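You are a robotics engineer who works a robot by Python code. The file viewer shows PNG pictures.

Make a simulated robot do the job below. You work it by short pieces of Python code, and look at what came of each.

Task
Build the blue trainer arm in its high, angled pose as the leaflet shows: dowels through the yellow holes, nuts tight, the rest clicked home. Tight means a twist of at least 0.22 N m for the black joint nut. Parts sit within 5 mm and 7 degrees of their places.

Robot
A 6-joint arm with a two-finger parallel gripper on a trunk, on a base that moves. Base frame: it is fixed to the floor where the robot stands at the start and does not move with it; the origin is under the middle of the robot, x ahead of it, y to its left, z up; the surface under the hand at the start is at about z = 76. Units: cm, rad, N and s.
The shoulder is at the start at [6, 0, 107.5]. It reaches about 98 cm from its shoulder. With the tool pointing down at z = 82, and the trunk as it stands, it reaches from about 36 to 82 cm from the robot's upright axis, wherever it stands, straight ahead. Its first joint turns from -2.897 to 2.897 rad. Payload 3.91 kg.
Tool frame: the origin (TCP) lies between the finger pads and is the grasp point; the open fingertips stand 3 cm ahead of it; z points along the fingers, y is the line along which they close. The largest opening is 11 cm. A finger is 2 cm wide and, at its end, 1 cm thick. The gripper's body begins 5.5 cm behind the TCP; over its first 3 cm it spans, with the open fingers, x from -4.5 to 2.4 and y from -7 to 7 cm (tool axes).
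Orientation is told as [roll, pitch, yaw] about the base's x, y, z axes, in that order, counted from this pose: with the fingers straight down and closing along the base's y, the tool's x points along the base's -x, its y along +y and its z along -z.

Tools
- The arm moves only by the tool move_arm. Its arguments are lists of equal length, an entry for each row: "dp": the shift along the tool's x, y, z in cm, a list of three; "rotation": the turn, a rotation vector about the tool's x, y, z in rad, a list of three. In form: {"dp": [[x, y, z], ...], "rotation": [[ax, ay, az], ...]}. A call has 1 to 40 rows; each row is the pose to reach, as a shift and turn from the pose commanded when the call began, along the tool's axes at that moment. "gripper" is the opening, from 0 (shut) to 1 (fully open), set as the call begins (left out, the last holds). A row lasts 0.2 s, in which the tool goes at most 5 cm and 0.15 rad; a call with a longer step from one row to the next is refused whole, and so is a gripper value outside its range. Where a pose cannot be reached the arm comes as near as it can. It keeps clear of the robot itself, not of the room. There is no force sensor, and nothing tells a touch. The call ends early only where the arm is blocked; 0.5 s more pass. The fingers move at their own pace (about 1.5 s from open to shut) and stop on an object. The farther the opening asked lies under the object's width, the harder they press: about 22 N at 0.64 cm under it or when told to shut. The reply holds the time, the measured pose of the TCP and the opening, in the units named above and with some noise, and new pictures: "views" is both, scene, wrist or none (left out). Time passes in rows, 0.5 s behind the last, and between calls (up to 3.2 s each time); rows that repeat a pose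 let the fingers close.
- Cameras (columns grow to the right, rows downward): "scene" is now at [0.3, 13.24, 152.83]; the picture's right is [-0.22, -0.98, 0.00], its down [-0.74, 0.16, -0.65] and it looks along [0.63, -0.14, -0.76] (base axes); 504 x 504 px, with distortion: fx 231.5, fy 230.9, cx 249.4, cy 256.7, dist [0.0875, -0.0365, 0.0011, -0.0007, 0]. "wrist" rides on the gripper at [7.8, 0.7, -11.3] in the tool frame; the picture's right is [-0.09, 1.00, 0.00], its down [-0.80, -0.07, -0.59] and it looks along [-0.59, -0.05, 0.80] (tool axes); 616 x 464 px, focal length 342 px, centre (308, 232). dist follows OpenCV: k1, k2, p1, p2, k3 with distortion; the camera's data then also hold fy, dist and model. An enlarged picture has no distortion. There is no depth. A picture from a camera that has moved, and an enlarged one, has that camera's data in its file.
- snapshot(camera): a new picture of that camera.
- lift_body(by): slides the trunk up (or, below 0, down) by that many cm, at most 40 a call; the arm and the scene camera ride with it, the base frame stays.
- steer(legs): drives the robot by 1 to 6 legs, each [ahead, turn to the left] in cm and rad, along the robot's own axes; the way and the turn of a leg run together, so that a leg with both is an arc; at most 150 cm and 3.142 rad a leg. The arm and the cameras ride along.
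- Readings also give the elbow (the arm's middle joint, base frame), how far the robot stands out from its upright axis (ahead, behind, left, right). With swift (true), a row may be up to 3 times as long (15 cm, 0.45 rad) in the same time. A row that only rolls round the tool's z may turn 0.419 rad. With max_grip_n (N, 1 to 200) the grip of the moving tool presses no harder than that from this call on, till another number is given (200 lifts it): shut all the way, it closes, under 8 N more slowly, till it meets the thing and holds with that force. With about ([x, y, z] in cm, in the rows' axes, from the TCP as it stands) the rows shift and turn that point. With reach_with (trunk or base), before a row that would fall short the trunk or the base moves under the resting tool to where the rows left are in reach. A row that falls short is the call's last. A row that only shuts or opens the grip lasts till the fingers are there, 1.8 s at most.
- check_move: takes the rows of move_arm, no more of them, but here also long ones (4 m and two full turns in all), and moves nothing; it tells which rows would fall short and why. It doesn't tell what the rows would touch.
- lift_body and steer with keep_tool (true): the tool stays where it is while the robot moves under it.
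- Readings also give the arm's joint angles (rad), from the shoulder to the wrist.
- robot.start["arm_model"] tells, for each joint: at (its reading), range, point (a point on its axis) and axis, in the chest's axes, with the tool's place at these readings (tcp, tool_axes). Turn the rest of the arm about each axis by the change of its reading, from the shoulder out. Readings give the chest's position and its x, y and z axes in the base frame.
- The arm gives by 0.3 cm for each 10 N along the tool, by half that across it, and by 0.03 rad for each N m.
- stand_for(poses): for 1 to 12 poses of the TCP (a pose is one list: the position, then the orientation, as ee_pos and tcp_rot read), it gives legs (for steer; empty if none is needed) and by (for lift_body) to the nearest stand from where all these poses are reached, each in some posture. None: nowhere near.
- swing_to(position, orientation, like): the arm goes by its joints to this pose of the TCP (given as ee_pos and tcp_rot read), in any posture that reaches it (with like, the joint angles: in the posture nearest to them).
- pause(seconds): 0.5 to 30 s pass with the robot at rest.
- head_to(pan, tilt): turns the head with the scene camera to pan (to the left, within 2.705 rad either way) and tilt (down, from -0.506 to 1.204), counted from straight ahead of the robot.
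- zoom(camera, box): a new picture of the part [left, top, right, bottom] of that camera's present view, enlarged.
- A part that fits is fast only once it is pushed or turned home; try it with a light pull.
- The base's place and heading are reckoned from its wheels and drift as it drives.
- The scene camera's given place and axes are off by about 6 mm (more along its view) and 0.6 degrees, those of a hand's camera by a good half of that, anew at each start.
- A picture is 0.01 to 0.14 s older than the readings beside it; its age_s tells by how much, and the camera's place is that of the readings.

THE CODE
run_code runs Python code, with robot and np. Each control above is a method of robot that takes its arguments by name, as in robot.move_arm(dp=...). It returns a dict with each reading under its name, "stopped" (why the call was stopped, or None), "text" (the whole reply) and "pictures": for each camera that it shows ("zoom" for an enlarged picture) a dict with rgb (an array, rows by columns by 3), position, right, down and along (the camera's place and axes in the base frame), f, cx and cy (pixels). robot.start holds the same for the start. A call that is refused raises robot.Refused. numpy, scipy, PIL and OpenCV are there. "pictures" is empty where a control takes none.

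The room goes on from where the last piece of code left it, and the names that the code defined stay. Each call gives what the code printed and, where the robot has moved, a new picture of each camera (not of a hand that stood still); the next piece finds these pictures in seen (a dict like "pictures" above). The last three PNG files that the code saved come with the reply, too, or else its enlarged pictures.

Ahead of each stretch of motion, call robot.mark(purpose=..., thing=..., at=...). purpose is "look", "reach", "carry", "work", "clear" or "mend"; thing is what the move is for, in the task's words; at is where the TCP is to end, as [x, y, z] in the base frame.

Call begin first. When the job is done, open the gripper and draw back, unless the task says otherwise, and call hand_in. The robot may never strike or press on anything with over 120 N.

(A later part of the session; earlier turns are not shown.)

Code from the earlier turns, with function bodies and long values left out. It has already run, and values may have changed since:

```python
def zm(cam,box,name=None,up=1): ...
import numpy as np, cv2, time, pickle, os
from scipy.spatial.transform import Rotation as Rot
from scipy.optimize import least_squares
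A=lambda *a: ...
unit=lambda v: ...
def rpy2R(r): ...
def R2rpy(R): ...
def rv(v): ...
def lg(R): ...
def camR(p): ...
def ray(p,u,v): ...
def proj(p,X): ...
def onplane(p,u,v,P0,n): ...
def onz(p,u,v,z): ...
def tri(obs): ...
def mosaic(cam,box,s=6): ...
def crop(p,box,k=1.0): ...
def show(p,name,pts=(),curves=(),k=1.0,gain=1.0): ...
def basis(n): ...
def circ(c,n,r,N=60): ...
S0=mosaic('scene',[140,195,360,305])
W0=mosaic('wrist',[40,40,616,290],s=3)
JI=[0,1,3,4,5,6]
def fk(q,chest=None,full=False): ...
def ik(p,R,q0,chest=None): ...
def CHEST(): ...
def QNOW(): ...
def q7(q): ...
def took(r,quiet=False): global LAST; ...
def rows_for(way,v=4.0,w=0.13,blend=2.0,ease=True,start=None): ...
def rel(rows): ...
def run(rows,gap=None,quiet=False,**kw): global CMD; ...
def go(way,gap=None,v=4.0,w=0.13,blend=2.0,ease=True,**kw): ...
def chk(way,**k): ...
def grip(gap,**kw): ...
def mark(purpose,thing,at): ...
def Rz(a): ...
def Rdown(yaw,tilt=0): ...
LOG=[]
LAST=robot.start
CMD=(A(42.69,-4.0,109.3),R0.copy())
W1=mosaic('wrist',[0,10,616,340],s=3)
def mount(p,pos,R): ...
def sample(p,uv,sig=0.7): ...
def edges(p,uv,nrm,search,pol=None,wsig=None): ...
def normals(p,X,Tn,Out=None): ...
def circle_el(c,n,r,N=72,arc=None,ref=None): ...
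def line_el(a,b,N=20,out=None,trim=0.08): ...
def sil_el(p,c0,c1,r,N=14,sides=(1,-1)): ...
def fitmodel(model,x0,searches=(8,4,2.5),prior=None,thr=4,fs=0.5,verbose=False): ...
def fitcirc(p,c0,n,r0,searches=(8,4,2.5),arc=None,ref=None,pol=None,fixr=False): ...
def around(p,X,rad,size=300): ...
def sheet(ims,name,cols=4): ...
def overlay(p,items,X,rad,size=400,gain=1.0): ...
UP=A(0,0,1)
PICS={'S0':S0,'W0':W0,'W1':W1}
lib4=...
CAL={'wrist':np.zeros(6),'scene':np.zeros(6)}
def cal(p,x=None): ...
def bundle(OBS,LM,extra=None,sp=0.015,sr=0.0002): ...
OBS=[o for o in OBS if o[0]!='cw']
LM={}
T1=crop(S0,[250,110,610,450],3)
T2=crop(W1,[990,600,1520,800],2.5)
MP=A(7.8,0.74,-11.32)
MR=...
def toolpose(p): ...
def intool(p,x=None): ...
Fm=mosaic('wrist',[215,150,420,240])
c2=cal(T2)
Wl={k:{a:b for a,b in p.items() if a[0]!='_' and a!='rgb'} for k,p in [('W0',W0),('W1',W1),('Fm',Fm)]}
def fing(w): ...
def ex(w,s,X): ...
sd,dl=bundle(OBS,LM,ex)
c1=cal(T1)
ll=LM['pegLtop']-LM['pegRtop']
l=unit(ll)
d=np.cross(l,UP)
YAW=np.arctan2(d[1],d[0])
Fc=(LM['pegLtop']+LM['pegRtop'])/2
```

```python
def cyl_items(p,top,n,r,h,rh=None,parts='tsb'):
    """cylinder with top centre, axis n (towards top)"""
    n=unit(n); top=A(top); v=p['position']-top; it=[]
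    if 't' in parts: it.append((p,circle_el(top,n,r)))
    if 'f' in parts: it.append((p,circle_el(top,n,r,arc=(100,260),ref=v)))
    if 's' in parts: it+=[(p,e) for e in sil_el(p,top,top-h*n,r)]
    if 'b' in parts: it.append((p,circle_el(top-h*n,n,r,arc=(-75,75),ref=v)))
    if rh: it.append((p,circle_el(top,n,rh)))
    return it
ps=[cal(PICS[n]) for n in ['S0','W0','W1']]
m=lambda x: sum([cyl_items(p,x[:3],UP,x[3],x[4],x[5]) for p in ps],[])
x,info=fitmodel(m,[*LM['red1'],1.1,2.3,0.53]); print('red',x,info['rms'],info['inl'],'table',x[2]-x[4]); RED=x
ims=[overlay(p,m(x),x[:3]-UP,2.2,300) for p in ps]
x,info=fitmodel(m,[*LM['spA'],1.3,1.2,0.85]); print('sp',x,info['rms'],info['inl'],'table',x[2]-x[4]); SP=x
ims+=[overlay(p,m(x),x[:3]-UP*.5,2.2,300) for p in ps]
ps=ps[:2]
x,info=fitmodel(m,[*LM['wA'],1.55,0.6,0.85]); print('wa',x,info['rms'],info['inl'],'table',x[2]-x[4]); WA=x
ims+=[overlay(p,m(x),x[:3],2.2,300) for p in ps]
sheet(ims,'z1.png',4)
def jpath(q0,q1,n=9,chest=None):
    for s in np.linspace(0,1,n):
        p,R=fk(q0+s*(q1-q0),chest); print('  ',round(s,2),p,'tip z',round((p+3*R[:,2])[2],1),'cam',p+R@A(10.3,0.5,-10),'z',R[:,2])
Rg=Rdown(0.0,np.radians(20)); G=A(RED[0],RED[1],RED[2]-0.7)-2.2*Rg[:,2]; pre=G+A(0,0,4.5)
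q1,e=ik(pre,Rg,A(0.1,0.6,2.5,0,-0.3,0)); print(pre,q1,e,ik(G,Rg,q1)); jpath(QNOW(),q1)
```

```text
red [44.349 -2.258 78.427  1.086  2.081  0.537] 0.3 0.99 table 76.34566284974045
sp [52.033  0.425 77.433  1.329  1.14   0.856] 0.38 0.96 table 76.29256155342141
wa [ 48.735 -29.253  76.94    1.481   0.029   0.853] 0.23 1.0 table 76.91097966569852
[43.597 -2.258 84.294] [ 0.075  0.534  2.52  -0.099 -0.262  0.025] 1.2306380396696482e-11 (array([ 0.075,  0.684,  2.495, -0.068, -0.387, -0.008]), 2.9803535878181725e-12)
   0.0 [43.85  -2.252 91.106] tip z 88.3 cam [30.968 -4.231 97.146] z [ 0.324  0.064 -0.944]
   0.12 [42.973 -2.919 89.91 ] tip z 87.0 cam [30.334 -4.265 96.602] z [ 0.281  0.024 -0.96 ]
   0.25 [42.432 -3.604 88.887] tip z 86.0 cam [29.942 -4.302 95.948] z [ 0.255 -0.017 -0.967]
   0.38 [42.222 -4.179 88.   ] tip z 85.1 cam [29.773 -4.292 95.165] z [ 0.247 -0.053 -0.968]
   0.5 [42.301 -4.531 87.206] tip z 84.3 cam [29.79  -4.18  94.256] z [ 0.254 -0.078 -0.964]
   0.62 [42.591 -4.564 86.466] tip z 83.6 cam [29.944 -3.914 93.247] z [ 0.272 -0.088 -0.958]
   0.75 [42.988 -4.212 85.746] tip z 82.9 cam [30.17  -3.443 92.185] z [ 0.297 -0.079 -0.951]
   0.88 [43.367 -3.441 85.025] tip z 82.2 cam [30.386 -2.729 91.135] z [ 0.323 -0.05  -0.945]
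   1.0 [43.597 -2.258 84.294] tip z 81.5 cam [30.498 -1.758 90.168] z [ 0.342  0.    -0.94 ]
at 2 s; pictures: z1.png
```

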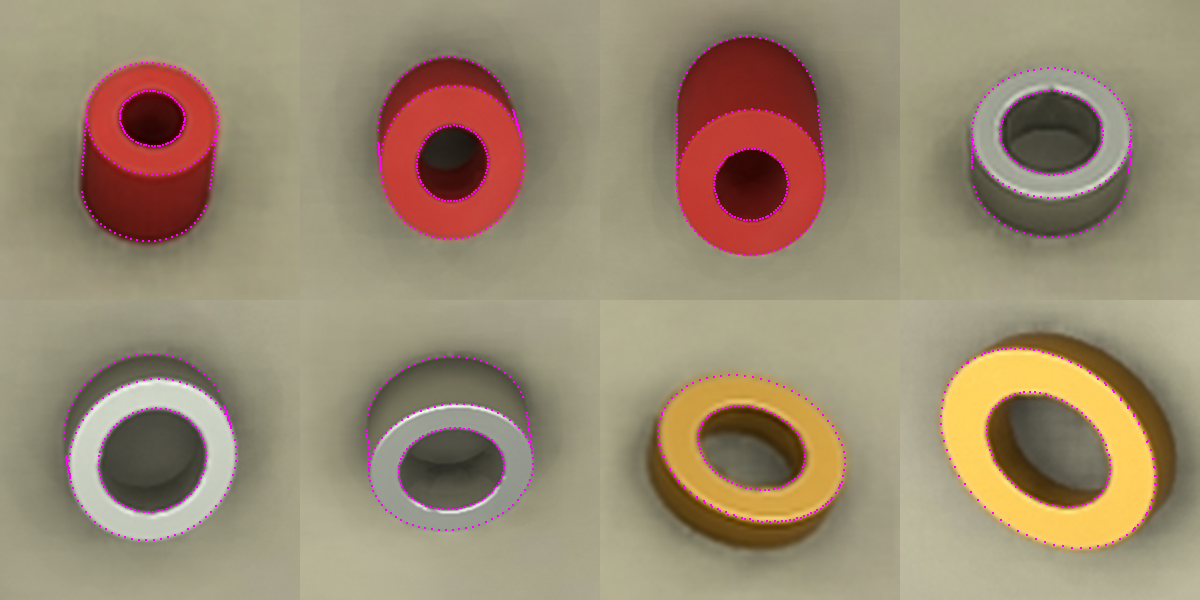

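```python
def swing(p,R,q=None):
    global CMD
    kw={} if q is None else {'like':q7(q)}
    r=robot.swing_to(position=[float(x) for x in p],orientation=[float(x) for x in R2rpy(R)],**kw); CMD=(A(p).copy(),R.copy()); took(r); return r
MO=[]
def wpic(name,box,s=6,free=True):
    p=mosaic('wrist',box,s); PICS[name]=p; p['CMD']=(CMD[0].copy(),CMD[1].copy()); tp,tR=toolpose(p)
    if free: MO.append(mount(p,*CMD))
    print(name,'tool-cmd',CMD[1].T@(tp-CMD[0]),lg(CMD[1].T@tR)*1e3); return cal(p)
def wbox(X,rad):
    """box in the plain wrist view round points X"""
    p=cal(dict(cam='wrist',raw=(CMD[0]+CMD[1]@MP,CMD[1]@MR),f=342.2,cx=308,cy=232)); X=np.atleast_2d(X); uv=proj(p,X); h=(rad*342.2/((X-p['position'])@p['along'])*1.25)[:,None]
    return np.r_[(uv-h).min(0),(uv+h).max(0)]
mark('reach','red sleeve',G)
r=swing(pre,Rg,q1); print(r['text'])
W2=wpic('W2',[200,60,480,260],4); show(W2,'z1.png',curves=[circ(RED[:3],UP,RED[3]),circ(SP[:3],UP,SP[3])])
```

```text
t 5.0 pos [43.53, -2.2, 84.2] err(tool) [0.095 0.058 0.065] rot [-0.001  0.002 -0.005] gap 4.99 q [ 0.075  0.534  2.517 -0.103 -0.257  0.026] 
t: 5.0
ee_pos: [43.53, -2.2, 84.2]
tcp_rot: [-0.001, -0.347, 0.005]
finger_gap: 4.99
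joint angles: [0.075, 0.534, 0.0, 2.517, -0.103, -0.257, 0.026]
elbow: [29.38, -1.86, 140.24]
trunk travel left (down, up): [-50.0, 11.0]
robot x, y, heading: [-0.04, 0.34, 0.004]
stands out: [45.9, 26.0, 26.3, 26.3]
chest position: [0.1, 0.05, 107.55]
chest axes: [[1.0, 0.0, -0.0002], [0.0, 1.0, -0.0001], [0.0002, 0.0001, 1.0]]
head pan, tilt: [-0.218, 0.862]
W2 tool-cmd [0.049 0.002 0.037] [ 0.716 -0.077 -2.893]
at 5 s; pictures: scene, wrist, z1.png
```

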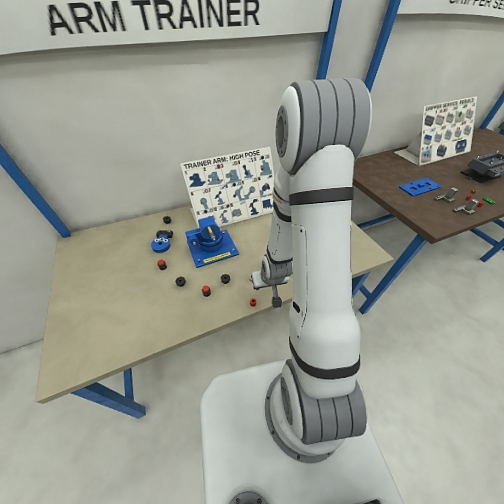

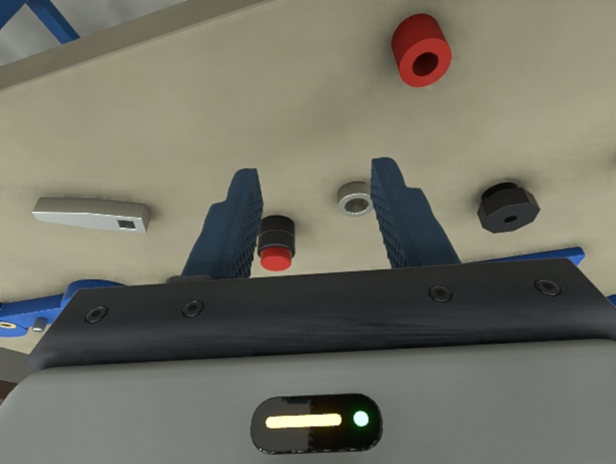

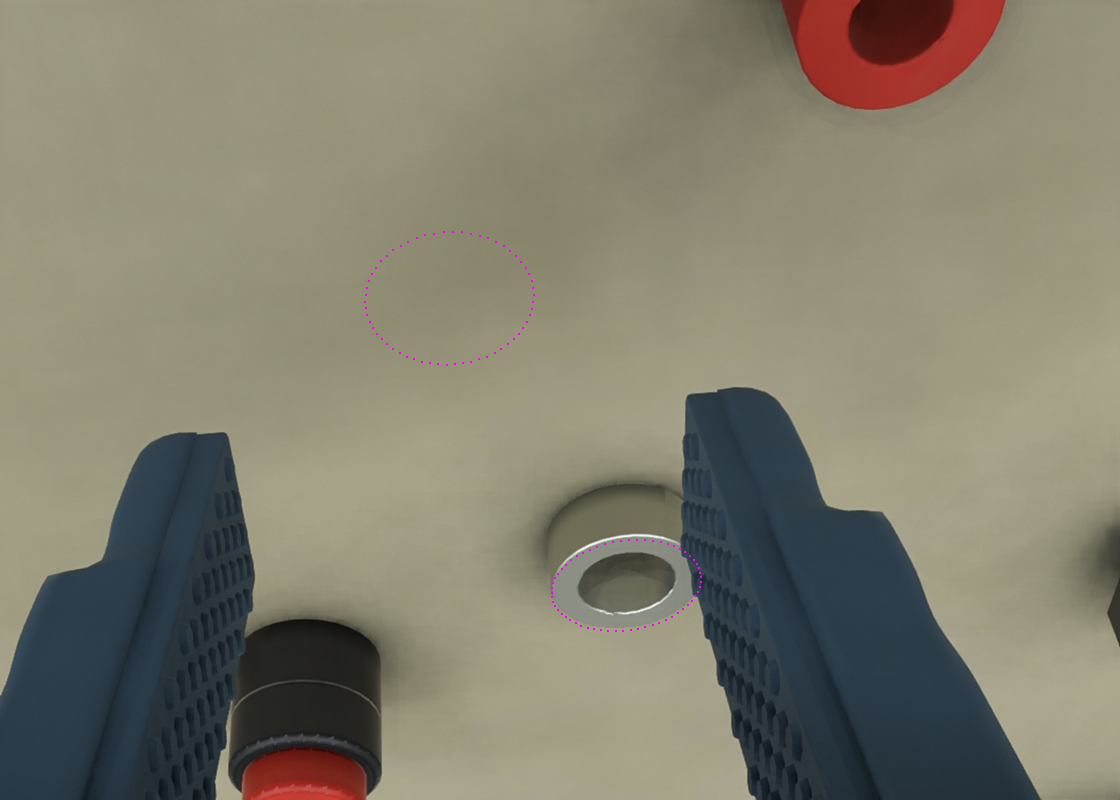

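```python
W2=wpic('W2',[370,0,560,240],6)
S2=mosaic('scene',[140,195,300,320]); PICS['S2']=S2
c=onz(cal(r['pictures']['wrist']|{'cam':'wrist'}),426,66,78.42); print(c)
ps=[W2,cal(S2)]
m=lambda x: sum([cyl_items(p,x[:3],UP,x[3],x[4],x[5]) for p in ps],[])
x,info=fitmodel(m,[*c,*RED[3:]],searches=(14,8,4,2.5)); print('red',x,info['rms'],info['inl'],'table',x[2]-x[4]); RED2=x
sheet([overlay(p,m(x),x[:3]-UP,2.2,300) for p in ps],'z1.png')
show(S2,'z2.png')
for t in [20,15,12]:
    Rg=Rdown(0.0,np.radians(t)); G=A(x[0],x[1],x[2]-0.7)-2.2*Rg[:,2]; print(t,ik(G,Rg,QNOW()),ik(G+3*UP,Rg,QNOW()))
```

```text
W2 tool-cmd [0.049 0.002 0.037] [ 0.716 -0.077 -2.893]
Traceback (most recent call last):
  File "code17", line 4, in <module>
    c=onz(cal(r['pictures']['wrist']|{'cam':'wrist'}),426,66,78.42); print(c)
              ~~~~~~~~~~~~~^^^^^^^^^
KeyError: 'wrist'
at 5 s; pictures: 085_zoom.png, 086_zoom.png, 087_zoom.png
```

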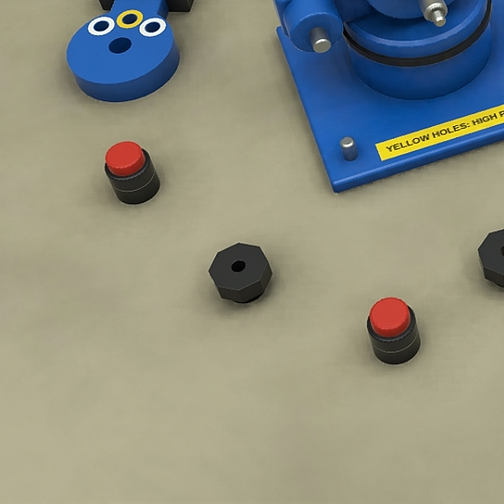

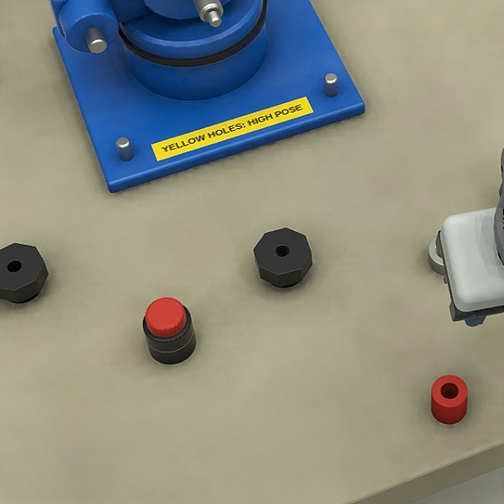

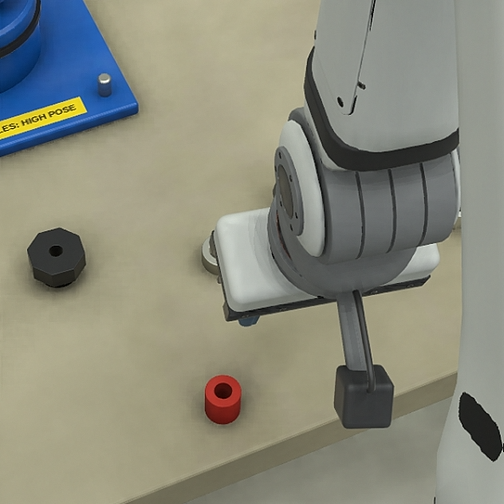

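```python
MO.pop()
def plain(cam='wrist'):
    p=robot.snapshot(camera=cam)['pictures'][cam]; p=dict(p); p['cam']=cam; return cal(p)
c=onz(plain(),426,66,78.42); print(c)
ps=[W2,cal(S2)]
m=lambda x: sum([cyl_items(p,x[:3],UP,x[3],x[4],x[5]) for p in ps],[])
x,info=fitmodel(m,[*c,*RED[3:]],searches=(14,8,4,2.5)); print('red',x,info['rms'],info['inl'],'table',x[2]-x[4]); RED2=x
sheet([overlay(p,m(x),x[:3]-UP,2.2,300) for p in ps],'z1.png')
for t in [20,15,12]:
    Rg=Rdown(0.0,np.radians(t)); G=A(x[0],x[1],x[2]-0.7)-2.2*Rg[:,2]; print(t,ik(G,Rg,QNOW()),ik(G+3*UP,Rg,QNOW()))
```

```text
[41.068  2.848 78.42 ]
red [41.105  2.855 78.241  1.101  2.133  0.547] 0.65 0.74 table 76.10855999857324
20 (array([-0.103,  0.69 ,  2.566,  0.08 , -0.456,  0.025]), 0.4563865607761079) (array([-0.103,  0.584,  2.566,  0.107, -0.339, -0.003]), 1.1049541463234767)
15 (array([-0.096,  0.668,  2.534,  0.078, -0.322,  0.019]), 2.88060123068391e-14) (array([-0.096,  0.563,  2.553,  0.106, -0.237, -0.01 ]), 8.111222389741604e-13)
12 (array([-0.092,  0.661,  2.505,  0.083, -0.233,  0.01 ]), 3.4465700348675005e-11) (array([-0.092,  0.56 ,  2.522,  0.128, -0.15 , -0.036]), 1.8598689866017084e-14)
at 5 s; pictures: z1.png
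```

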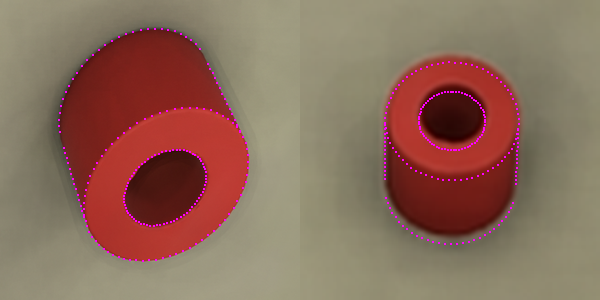

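```python
def addobs(k,pn,c0,n,r0,searches=(5,3,2),w=1.0,**kw):
    p=cal(PICS[pn]); c,r_,info=fitcirc(p,c0,n,r0,searches=searches,**kw); print(k,pn,c,round(r_,3),info['rms'],info['inl'])
    OBS[:]=[o for o in OBS if not(o[0]==k and o[1]==pn)]
    OBS.append((k,pn,proj(p,c),w)); return show(around(p,c,r0+0.6,160),None,curves=[circ(c,n,r_,24)])
PICS['W2b']=mosaic('wrist',[330,170,545,240]); 
ims=[addobs('red1b','W2',RED2[:3],UP,0.54,w=2),addobs('red1b','S2',RED2[:3]+A(0.12,0,0),UP,0.54),addobs('spA','W2b',LM['spA'],UP,0.856,w=2),addobs('nutA','W2b',LM['nutA'],UP,0.42,w=2),addobs('nutA','S2',LM['nutA'],UP,0.42),addobs('nutB','S2',LM['nutB'],UP,0.42)]
sheet(ims,'z1.png',8)
SAME=[('spA','spB'),('nutA','nutB'),('L1w1','L1w2'),('pegRtop','pegLtop'),('lab1','lab2'),('lab2','lab3'),('lab3','lab4'),('red1','red1b')]
def ex(w,s,X): return np.r_[[(X[a][2]-X[b][2])/0.01 for a,b in SAME],fing(w)]
sd,dl=bundle(OBS,LM,ex); print(fing(CAL['wrist']), 'cam in tool',intool(W1)['position'])
for k in LM: print(k,LM[k],sd[k])
print(dl)
```

```text
red1b W2 [41.106  2.858 78.241] 0.547 0.46 0.93
red1b S2 [41.244  2.82  78.241] 0.539 0.11 1.0
spA W2b [51.937  0.425 77.401] 0.868 0.47 0.96
nutA W2b [53.194 11.232 78.602] 0.438 0.46 1.0
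nutA S2 [53.317 11.25  78.602] 0.426 0.14 1.0
nutB S2 [55.623 28.27  78.604] 0.423 0.15 1.0
wrist [-0.411  0.13  -0.024] [-1.967  0.768 -0.408] sd [0.018 0.051 0.102] [1.415 1.227 1.139]
scene [ 0.027  0.545 -0.108] [ 1.336 -3.058 -9.746] sd [0.165 0.175 0.164] [1.963 2.004 1.242]
rms 0.5378192174320995 worst [('lab4', 'S0', array([-1.5,  0.2])), ('spB', 'W1', array([-1.5, -0.1])), ('nutA', 'W1', array([1.2, 0.1])), ('lab2', 'S0', array([0.3, 1.2]))]
[-0.318  0.778  0.595  2.935 -0.06  -0.019 -0.331  0.304] cam in tool [  7.746   0.323 -11.416]
L1w1 [ 66.746 -42.94   78.257] [0.178 0.195 0.192]
L1w2 [ 67.154 -40.914  78.257] [0.179 0.186 0.192]
nutA [53.247 11.24  78.536] [0.072 0.037 0.065]
nutB [55.569 28.259 78.535] [0.079 0.062 0.065]
red1 [44.308 -2.255 78.326] [0.079 0.022 0.083]
spA [51.993  0.431 77.331] [0.074 0.026 0.065]
spB [ 74.016 -17.702  77.331] [0.111 0.06  0.065]
wA [ 48.712 -29.302  76.79 ] [0.104 0.082 0.132]
lab1 [67.269  7.642 77.375] [0.102 0.057 0.07 ]
lab2 [65.688  7.29  77.376] [0.098 0.054 0.07 ]
lab3 [63.417 18.614 77.379] [0.093 0.066 0.069]
lab4 [64.972 18.942 77.381] [0.099 0.072 0.07 ]
pegLtop [64.357 20.656 78.921] [0.097 0.072 0.072]
pegRtop [67.311  5.708 78.921] [0.103 0.054 0.072]
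red1b [41.078  2.836 78.325] [0.08  0.026 0.083]
{'W0': array([ 0.002,  0.012,  0.008, -0.   ,  0.   ,  0.   ]), 'W1': array([ 0.004, -0.041, -0.071,  0.   , -0.   , -0.   ]), 'W2': array([ 0.004,  0.013,  0.004, -0.   ,  0.   ,  0.   ]), 'W2b': array([-0.004,  0.005,  0.014, -0.   , -0.   ,  0.   ])}
at 5 s; pictures: z1.png
```

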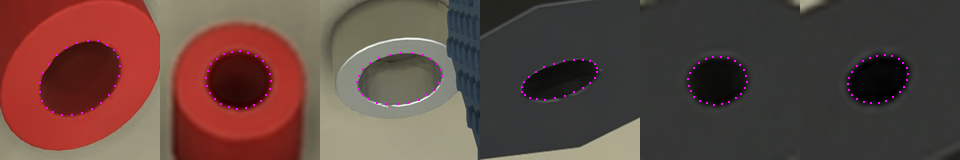

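```python
src=open('lib4.py').read().replace("(x[12:k0].reshape(-1,6)/A(sp,sp,sp,sr,sr,sr)).ravel()","(x[12:k0].reshape(-1,6)/A(sp,sp,sp,sr,sr,sr)/np.array([PICS[n].get('loose',1) for n in wn])[:,None]).ravel()").replace("CAL={'wrist':np.zeros(6),'scene':np.zeros(6)}","CAL=globals().get('CAL',{'wrist':np.zeros(6),'scene':np.zeros(6)})")
open('lib4.py','w').write(src); exec(src); PICS['W1']['loose']=8
def fing(w,pr=False):
    q0=intool(Wl['W0'],w); q1=intool(Wl['Fm'],w); q2=intool(Wl['W1'],w)
    def pts(z): return [onz(q0,*uv,z) for uv in [(456,402),(489,505),(1203,340),(1184,455)]]+[onz(q1,*uv,z) for uv in [(251,110),(940,51)]]
    a,b,c,d,e,f=pts(3.); k=6/((c-a)[1]-(f-e)[1]); zc=q0['position'][2]; zt=zc+(3-zc)*k
    zu=(zt+2*2.9)/3 if False else zt
    a,b,c,d,e,f=pts(zu)
    s=[onplane(q2,*uv,[2.4,0,0],A(1,0,0)) for uv in [(289,914),(578,897),(1321,852),(1643,832)]]
    if pr: print('ztip',zt,a,b,c,d,e,f)
    return A((a+b+c+d)[0]/4/0.08,(a+b+c+d)[1]/4/0.03,(e+f)[1]/2/0.02,(zt-3)/0.25,(c+d-a-b)[0]/2/0.04,(s[0]+s[3])[1]/2/0.02,(s[1]+s[2])[1]/2/0.02,(s[3]-s[0])[2]/0.03)
sd,dl=bundle(OBS,LM,ex); print(fing(CAL['wrist'],True), 'cam in tool',intool(W1)['position'])
for k in ['red1b','spA','nutA','pegRtop','pegLtop','lab1']: print(k,LM[k],sd[k])
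print(dl)
Rg=Rdown(0.05,np.radians(15)); G=LM['red1b']-0.7*UP-2.2*Rg[:,2]
way=[(G+A(0.4,0,3.3),Rg),(G,Rg,2.0)]
def track(rows,q=None,chest=None):
    q=QNOW() if q is None else q; out=[]
    for p,R in rows:
        q,e=ik(p,R,q,chest); out.append(np.r_[q,e])
    return np.array(out)
print(track(rows_for(way,v=3))); print(chk(way,v=3))
```

```text
wrist [-0.403  0.259  0.12 ] [-0.339  0.272 -0.186] sd [0.02  0.122 0.12 ] [1.887 1.333 1.562]
scene [-0.09   0.325  0.208] [-0.395 -1.479 -9.68 ] sd [0.163 0.223 0.177] [2.133 2.009 1.618]
rms 0.3984059545397677 worst [('lab4', 'S0', array([-1.5,  0.2])), ('lab2', 'S0', array([0.3, 1.1])), ('lab1', 'S0', array([ 1.1, -0.6])), ('lab2', 'W1', array([0.1, 0.9]))]
ztip 2.7058493583997354 [ 0.936 -5.546  2.706] [-0.916 -5.542  2.706] [0.964 5.588 2.706] [-0.958  5.565  2.706] [ 0.959 -2.561  2.706] [0.987 2.573 2.706]
[ 0.082  0.546  0.292 -1.177 -0.171 -0.139 -0.376  0.204] cam in tool [  7.556   0.314 -11.377]
red1b [41.199  2.801 78.395] [0.085 0.027 0.133]
spA [52.037  0.398 77.411] [0.082 0.029 0.12 ]
nutA [53.299 11.165 78.602] [0.081 0.042 0.12 ]
pegRtop [67.306  5.638 78.972] [0.108 0.061 0.118]
pegLtop [64.366 20.536 78.971] [0.106 0.078 0.118]
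lab1 [67.26   7.563 77.43 ] [0.107 0.064 0.117]
{'W0': array([ 0.001,  0.002,  0.001, -0.   ,  0.   ,  0.   ]), 'W1': array([ 0.002, -0.035, -0.155,  0.001, -0.001, -0.   ]), 'W2': array([ 0.002,  0.001, -0.   , -0.   ,  0.   ,  0.   ]), 'W2b': array([-0.003, -0.002,  0.   ,  0.   , -0.   , -0.   ])}
[[ 0.055  0.535  2.525 -0.08  -0.256  0.019  0.   ]
 [ 0.004  0.539  2.534 -0.033 -0.241  0.006  0.   ]
 [-0.052  0.561  2.539  0.015 -0.237 -0.003  0.   ]
 [-0.081  0.604  2.539  0.031 -0.265  0.001  0.   ]
 [-0.084  0.645  2.535  0.029 -0.301  0.005  0.   ]
 [-0.084  0.663  2.534  0.028 -0.316  0.006  0.   ]]
every row is in reach
at 5 s; pictures: scene, wrist
```

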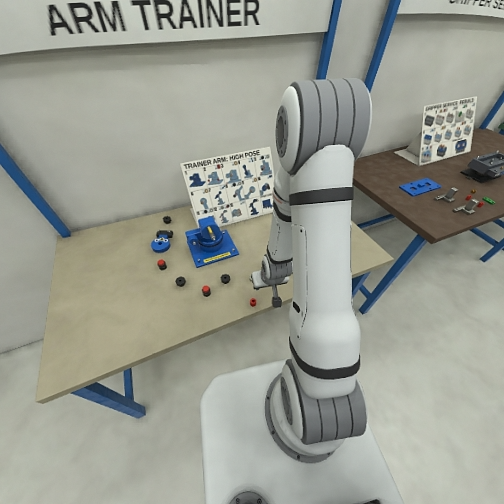

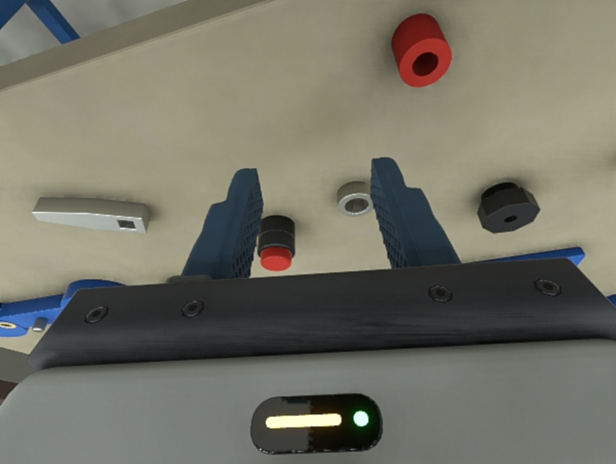

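```python
mark('reach','red sleeve',G)
go(way,v=3)
W3=wpic('W3',wbox(LM['red1b']-UP,1.8))
m=lambda x: cyl_items(W3,x[:3],UP,1.09,2.1,0.538,parts='tb')
x,info=fitmodel(m,LM['red1b'],searches=(20,10,4,2.5)); print(x,info['rms'],info['inl'],info['sd']); tp,tR=toolpose(W3); print('in tool',tR.T@(x-0.7*UP-tp))
show(W3,'z1.png',curves=[i[1][0] for i in m(x)])
```

```text
t 6.6 pos [40.54, 2.76, 79.85] err(tool) [ 0.08  -0.008 -0.053] rot [-0.001  0.003  0.003] gap 4.99 q [-0.084  0.66   2.531  0.028 -0.309  0.01 ] 
W3 tool-cmd [-0.029 -0.037  0.068] [0.536 2.214 2.366]
[41.317  2.785 78.388] 0.81 0.93 [0.028 0.003 0.029]
in tool [-0.088  0.016  2.168]
at 7 s; pictures: scene, wrist, z1.png
```

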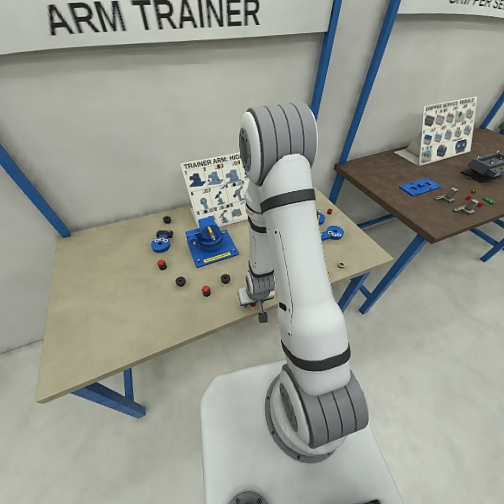

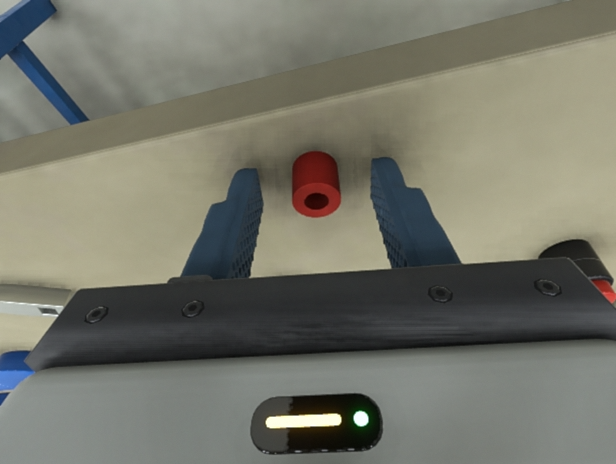

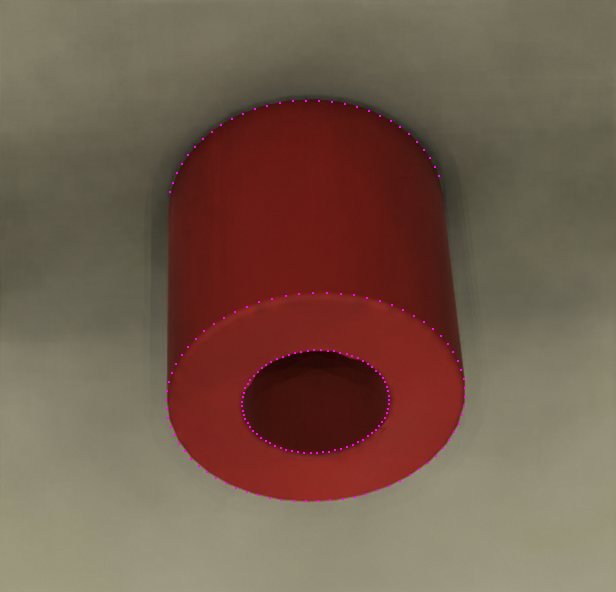

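```python
addobs('red1b','W3',x,UP,0.54,w=3)
grip(0)
H=wpic('H',wbox(x-UP,1.8),free=False); Ht=intool(H)
n0=CMD[1].T@UP; t0=tR.T@(x-tp)
def nvec(n0,a,b): u,v=basis(n0); return unit(n0+a*u+b*v)
m=lambda y: cyl_items(Ht,y[:3],nvec(n0,y[3],y[4]),1.09,2.1,0.538,parts='tb')
y,info=fitmodel(m,[*t0,0,0],searches=(20,10,4,2.5)); print(t0,y,info['rms'],info['inl'],info['sd'],n0,nvec(n0,y[3],y[4]))
show(Ht,'z1.png',curves=[i[1][0] for i in m(y)])
sd,dl=bundle(OBS,LM,ex); print(fing(CAL['wrist'],True), 'cam in tool',intool(W1)['position']); print(dl)
for k in ['red1b','spA','nutA','pegRtop','pegLtop','lab1']: print(k,LM[k],sd[k])
```

```text
red1b W3 [41.322  2.785 78.388] 0.54 0.49 0.93
t 7.6 pos [40.55, 2.77, 79.82] err(tool) [ 0.078  0.001 -0.021] rot [-0.001  0.003  0.003] gap 2.01 q [-0.084  0.661  2.531  0.028 -0.309  0.01 ] 
H tool-cmd [-0.019 -0.025  0.099] [0.471 2.39  2.29 ]
[-0.267  0.016  1.492] [-0.266  0.006  1.457 -0.003 -0.003] 0.69 0.83 [0.013 0.003 0.023 0.003 0.003] [-0.259  0.    -0.966] [-0.262  0.003 -0.965]
wrist [-0.391  0.162  0.271] [-1.702 -0.516  1.043] sd [0.019 0.113 0.1  ] [1.785 1.301 1.412]
scene [-0.099  0.404  0.446] [ 0.223 -1.135 -8.676] sd [0.158 0.218 0.143] [2.116 1.974 1.487]
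rms 0.42355675988608904 worst [('lab4', 'S0', array([-1.5,  0.2])), ('lab2', 'S0', array([0.3, 1.2])), ('lab1', 'S0', array([ 1.1, -0.5])), ('lab2', 'W1', array([0.1, 0.9]))]
ztip 2.8753908476048213 [ 0.913 -5.545  2.875] [-0.94  -5.546  2.875] [0.925 5.589 2.875] [-0.998  5.564  2.875] [ 0.932 -2.561  2.875] [0.952 2.573 2.875]
[-0.314  0.516  0.322 -0.498 -0.573 -0.223 -0.259 -0.185] cam in tool [  7.544   0.325 -11.198]
{'W0': array([ 0.001,  0.001,  0.003, -0.   ,  0.   ,  0.   ]), 'W1': array([-0.011, -0.023, -0.168,  0.001, -0.001, -0.001]), 'W2': array([ 0.007,  0.012,  0.003, -0.   ,  0.   ,  0.   ]), 'W2b': array([-0.005,  0.004, -0.002, -0.   , -0.   , -0.   ]), 'W3': array([-0.002, -0.018, -0.001,  0.   , -0.   , -0.   ])}
red1b [41.258  2.784 78.333] [0.083 0.018 0.128]
spA [52.092  0.379 77.317] [0.08  0.027 0.111]
nutA [53.365 11.123 78.51 ] [0.077 0.037 0.111]
pegRtop [67.35   5.59  78.885] [0.107 0.058 0.111]
pegLtop [64.432 20.47  78.884] [0.102 0.073 0.11 ]
lab1 [67.307  7.513 77.345] [0.106 0.061 0.11 ]
at 8 s; pictures: scene, wrist, z1.png
```

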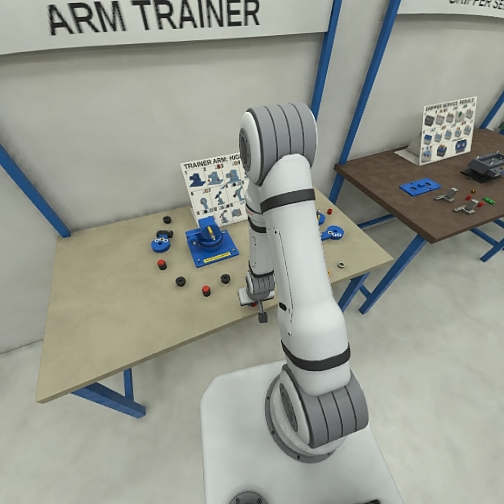

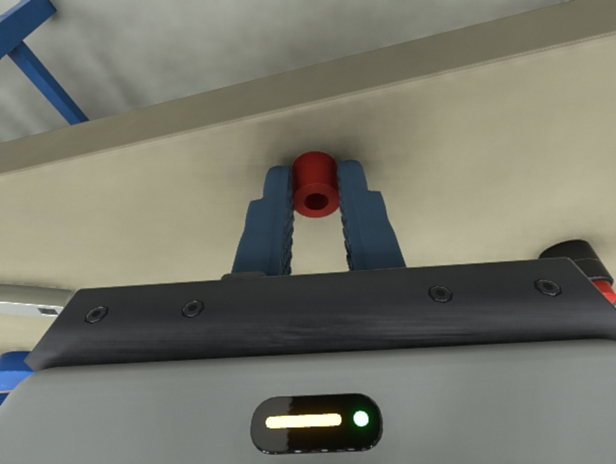

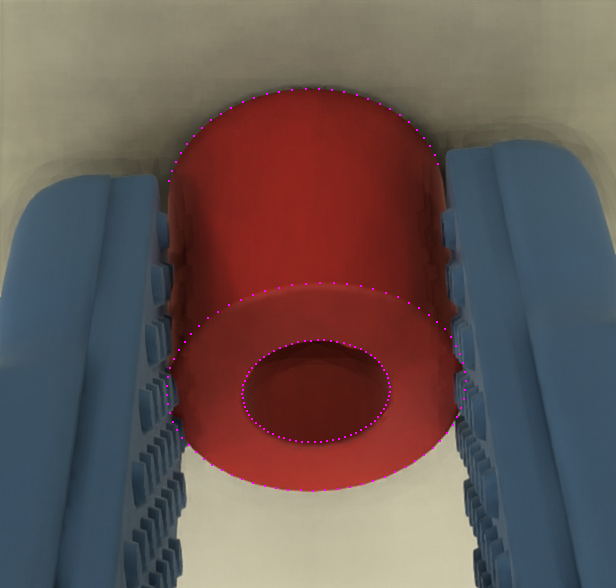

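```python
lib5=r'''
def jrows(qs,end,v=4.0,w=0.125,blend=2.5,qmax=0.16,chest=None,start=None):
    """rows along joint waypoints qs (first = now), ending exactly at pose end"""
    qs=[np.array(q) for q in qs]; D=[qs[0]]; T=[0.]
    for a,b in zip(qs[:-1],qs[1:]):
        for s in np.linspace(0,1,21)[1:]:
            q=a+s*(b-a); p0,Ra=fk(D[-1],chest); p1,Rb=fk(q,chest)
            T.append(T[-1]+max(np.linalg.norm(p1-p0)/v,np.linalg.norm(lg(Ra.T@Rb))/w,np.abs(q-D[-1]).max()/qmax,1e-5)); D.append(q)
    D=np.array(D); T=np.array(T); n=int(np.ceil(T[-1]+blend)); out=[]
    st=CMD if start is None else start
    p0,Ra=fk(qs[0],chest); p1,Rb=fk(qs[-1],chest); e0=(st[0]-p0,lg(st[1]@Ra.T)); e1=(end[0]-p1,lg(end[1]@Rb.T))
    for k in range(1,n+1):
        t=k/n*(T[-1]+blend)-blend/2+np.linspace(-blend/2,blend/2,9)
        q=np.array([np.interp(t,T,D[:,j]).mean() for j in range(6)]); p,R=fk(q,chest); s=k/n
        a=max(0,1-3*s); b=max(0,3*s-2)
        out.append((p+a*e0[0]+b*e1[0],rv(a*e0[1]+b*e1[1])@R))
    out[-1]=(A(end[0]),end[1]); return out
def report(rows,q=None,chest=None,every=2,check=True):
    Q=track(rows,q,chest)
    for i,((p,R),qq) in enumerate(zip(rows,Q)):
        if i%every==0 or i==len(rows)-1: print(i,'tip',(p+3*R[:,2]).round(1),'cam',(p+R@A(9.5,0.3,-11)).round(1),'q',qq[:6].round(2),round(qq[6],2))
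    if check: print(len(rows),robot.check_move(**rel(rows[:40]))['text'])
def azim(p):
    cp,cR=CHEST(); s=cp+cR@A(5.99,0,0); return np.arctan2(p[1]-s[1],p[0]-s[0])
def tool_for(X,R,xt): return A(X)-R@xt
'''
open('lib5.py','w').write(lib5); exec(lib5)
Ht=intool(H); y,info=fitmodel(m,y,searches=(10,4,2.5)); print(y)
hn=nvec(n0,y[3],y[4]); hb=y[:3]-2.1*hn
Rp=Rdown(azim(LM['pegRtop']),np.radians(15)); pre=tool_for(LM['pegRtop']+2.0*UP,Rp,hb)
qa=QNOW()
p1=CMD[0]+A(1.5,0.15,4); q1,_=ik(p1,Rdown(azim(p1),np.radians(15)),qa)
p2=pre+A(-6,-0.55,2); q2,_=ik(p2,Rp,A(-0.09,0.7,2,0,0.3,0)); q3,_=ik(pre,Rp,q2)
print(q1,q2,q3)
rows=jrows([qa,q1,q2,q3],(pre,Rp)); report(rows,every=1)
```

```text
[-0.294  0.005  1.623 -0.002 -0.002]
[-0.08   0.533  2.513  0.    -0.167  0.   ] [-0.09   0.672  1.951  0.     0.257 -0.   ] [-0.09   0.804  1.735 -0.     0.341  0.   ]
0 tip [41.8  2.9 77.8] cam [29.   2.4 88.8] q [-0.08  0.63  2.53  0.02 -0.28  0.  ] 0.0
1 tip [43.1  3.  79.1] cam [30.3  2.4 90.2] q [-0.08  0.59  2.5   0.01 -0.21  0.  ] 0.0
2 tip [45.8  3.3 80.5] cam [33.   2.6 91.6] q [-0.08  0.57  2.43  0.   -0.12  0.  ] 0.0
3 tip [49.5  3.7 81.2] cam [36.7  2.9 92.3] q [-0.08  0.58  2.32  0.   -0.02  0.  ] 0.0
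4 tip [53.4  4.1 81.7] cam [40.6  3.3 92.7] q [-0.09  0.61  2.21  0.    0.06 -0.  ] 0.0
5 tip [57.2  4.5 82.4] cam [44.4  3.7 93.5] q [-0.09  0.64  2.09  0.    0.15 -0.  ] 0.0
6 tip [61.   5.  82.8] cam [48.2  4.1 93.8] q [-0.09  0.68  1.96  0.    0.23 -0.  ] 0.0
7 tip [64.4  5.3 82.5] cam [51.7  4.5 93.6] q [-0.09  0.74  1.84  0.    0.3  -0.  ] 0.0
8 tip [66.6  5.5 81.9] cam [53.8  4.7 93. ] q [-0.09  0.78  1.77  0.    0.33  0.  ] 0.0
9 tip [67.4  5.6 81.6] cam [54.7  4.7 92.6] q [-0.09  0.8   1.73 -0.    0.34  0.  ] 0.0
10 every row is in reach
at 8 s; pictures: scene, wrist
```

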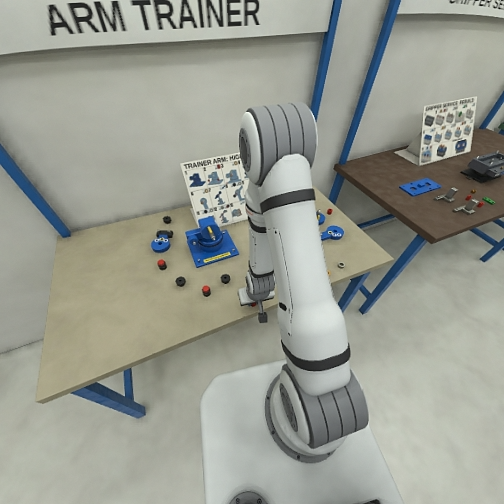

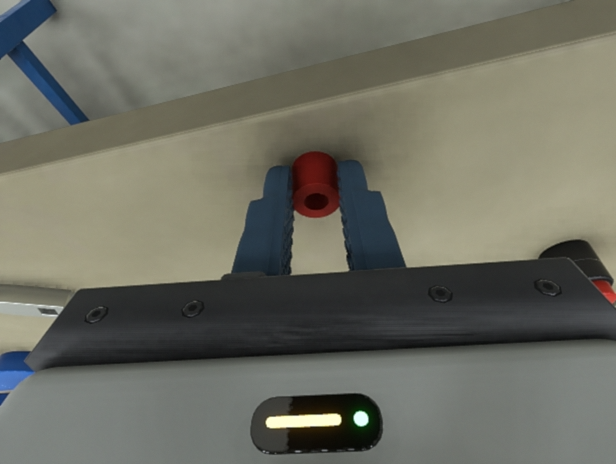

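```python
PLACE=tool_for(A(*LM['pegRtop'][:2],LM['lab1'][2]),Rp,hb)
mark('carry','red sleeve',PLACE)
run(rows)
W4=wpic('W4',[230,90,420,235]); show(W4,'z1.png',pts=[LM['pegRtop'],LM['lab1'],LM['lab2']])
```

```text
t 10.0 pos [66.77, 5.57, 84.36] err(tool) [-0.087  0.031  0.143] rot [ 0.002 -0.004  0.001] gap 2.01 q [-0.094  0.806  1.731 -0.009  0.339  0.012] 
W4 tool-cmd [-0.137  0.226  0.027] [ 1.477 -4.755  1.078]
at 10 s; pictures: scene, wrist, z1.png
```

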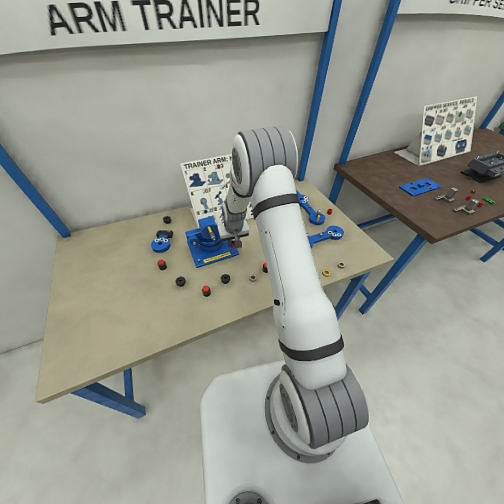

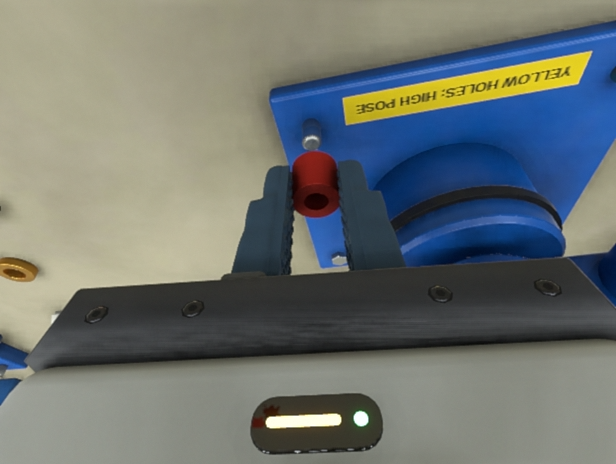

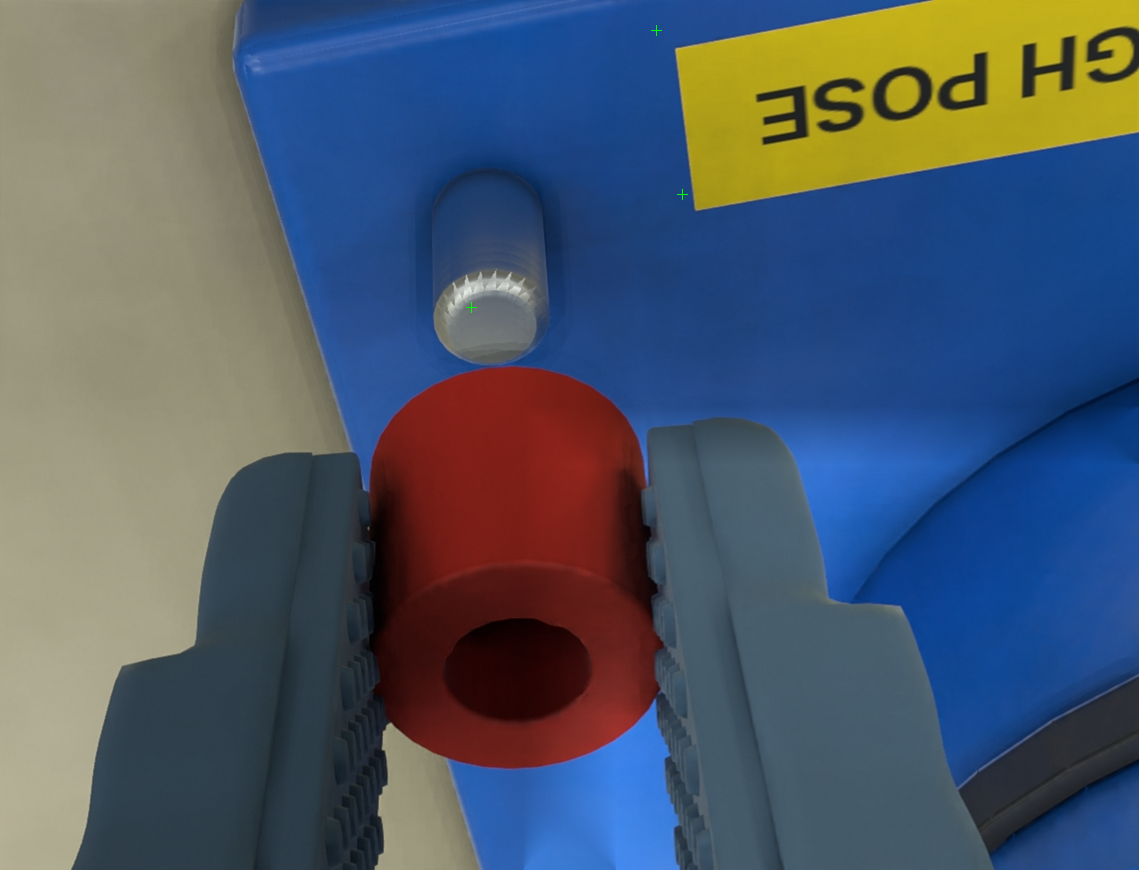

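```python
for r_,cp,cR in LOG:
    ch=(A(r_['chest position']),np.array(r_['chest axes']).T); p,R=fk(np.array(r_['joint angles'])[JI],ch)
    print(r_['t'],'fk-cmd',p-cp,'ee-cmd',A(r_['ee_pos'])-cp,'rot fk',lg(R@cR.T)*1e3,'ee',lg(rpy2R(r_['tcp_rot'])@cR.T)*1e3,ch[0])
for n in ['W2','W3','H','W4']:
    tp,tR=toolpose(PICS[n]); print(n,'cam-cmd',tp-PICS[n]['CMD'][0],lg(tR@PICS[n]['CMD'][1].T)*1e3)
for i in range(2):
    r_=took(robot.pause(seconds=0.5)); p=zm('wrist',[260,100,363,177]); p=dict(p,cam='wrist'); tp,tR=toolpose(p)
    print('fk-cmd',fk(QNOW())[0]-CMD[0],'ee-cmd',A(r_['ee_pos'])-CMD[0],'cam-cmd',tp-CMD[0],lg(tR@CMD[1].T)*1e3,r_['chest position'],r_['robot x, y, heading'])
    g=p['rgb'].astype(float); msk=(g[...,0]>120)&(g[...,1]>110)&(g[...,2]<60); print(np.array(np.nonzero(msk)).mean(1))
open('z1.txt','w').write('')
show(mosaic('scene',[290,185,350,245]),'z1.png')
```

```text
2.4 fk-cmd [ 0.221 -0.021  0.427] ee-cmd [0.161 0.061 0.381] rot fk [-0.253 12.769 -2.164] ee [-0.429 12.204 -3.327] [  0.08   0.03 107.55]
5.0 fk-cmd [ 0.104  0.015 -0.011] ee-cmd [-0.067  0.058 -0.094] rot fk [-0.591  2.036  3.227] ee [-0.945  2.063  4.659] [  0.1    0.05 107.55]
6.6 fk-cmd [0.066 0.013 0.066] ee-cmd [-0.091 -0.013  0.03 ] rot fk [ 0.949  2.441 -3.531] ee [ 1.795  2.89  -2.485] [  0.1    0.05 107.55]
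7.6 fk-cmd [0.031 0.003 0.036] ee-cmd [-0.081 -0.003  0.   ] rot fk [ 0.964  3.337 -3.532] ee [ 1.795  2.89  -2.485] [  0.09   0.04 107.55]
10.0 fk-cmd [ 0.175  0.177 -0.033] ee-cmd [ 0.117  0.042 -0.116] rot fk [-1.648 -3.677 -0.415] ee [-1.547 -4.357 -1.864] [  0.11   0.04 107.55]
W2 cam-cmd [-0.033  0.002 -0.052] [-1.662 -0.077  2.473]
W3 cam-cmd [ 0.047 -0.034 -0.059] [-0.017  2.216 -2.424]
H cam-cmd [ 0.045 -0.023 -0.09 ] [ 0.018  2.394 -2.334]
W4 cam-cmd [0.119 0.238 0.009] [-0.714 -4.839 -1.424]
t 10.5 pos [66.72, 5.56, 84.36] err(tool) [-0.038  0.026  0.13 ] rot [ 0.002 -0.004  0.001] gap 2.01 q [-0.093  0.805  1.733 -0.009  0.339  0.012] 
fk-cmd [ 0.1    0.109 -0.024] ee-cmd [ 0.067  0.032 -0.116] cam-cmd [0.081 0.226 0.012] [-0.698 -5.087 -1.666] [0.1, 0.04, 107.55] [-0.04, 0.34, 0.004]
[ 70.97  557.518]
t 11.0 pos [66.7, 5.69, 84.32] err(tool) [-0.019  0.157  0.167] rot [ 0.002 -0.004  0.001] gap 2.01 q [-0.093  0.805  1.733 -0.009  0.339  0.012] 
fk-cmd [ 0.1    0.109 -0.024] ee-cmd [ 0.047  0.162 -0.156] cam-cmd [0.07  0.216 0.01 ] [-0.698 -4.946 -1.665] [0.1, 0.04, 107.55] [-0.04, 0.34, 0.004]
[ 71.547 557.171]
at 11 s; pictures: scene, wrist, z1.png
```

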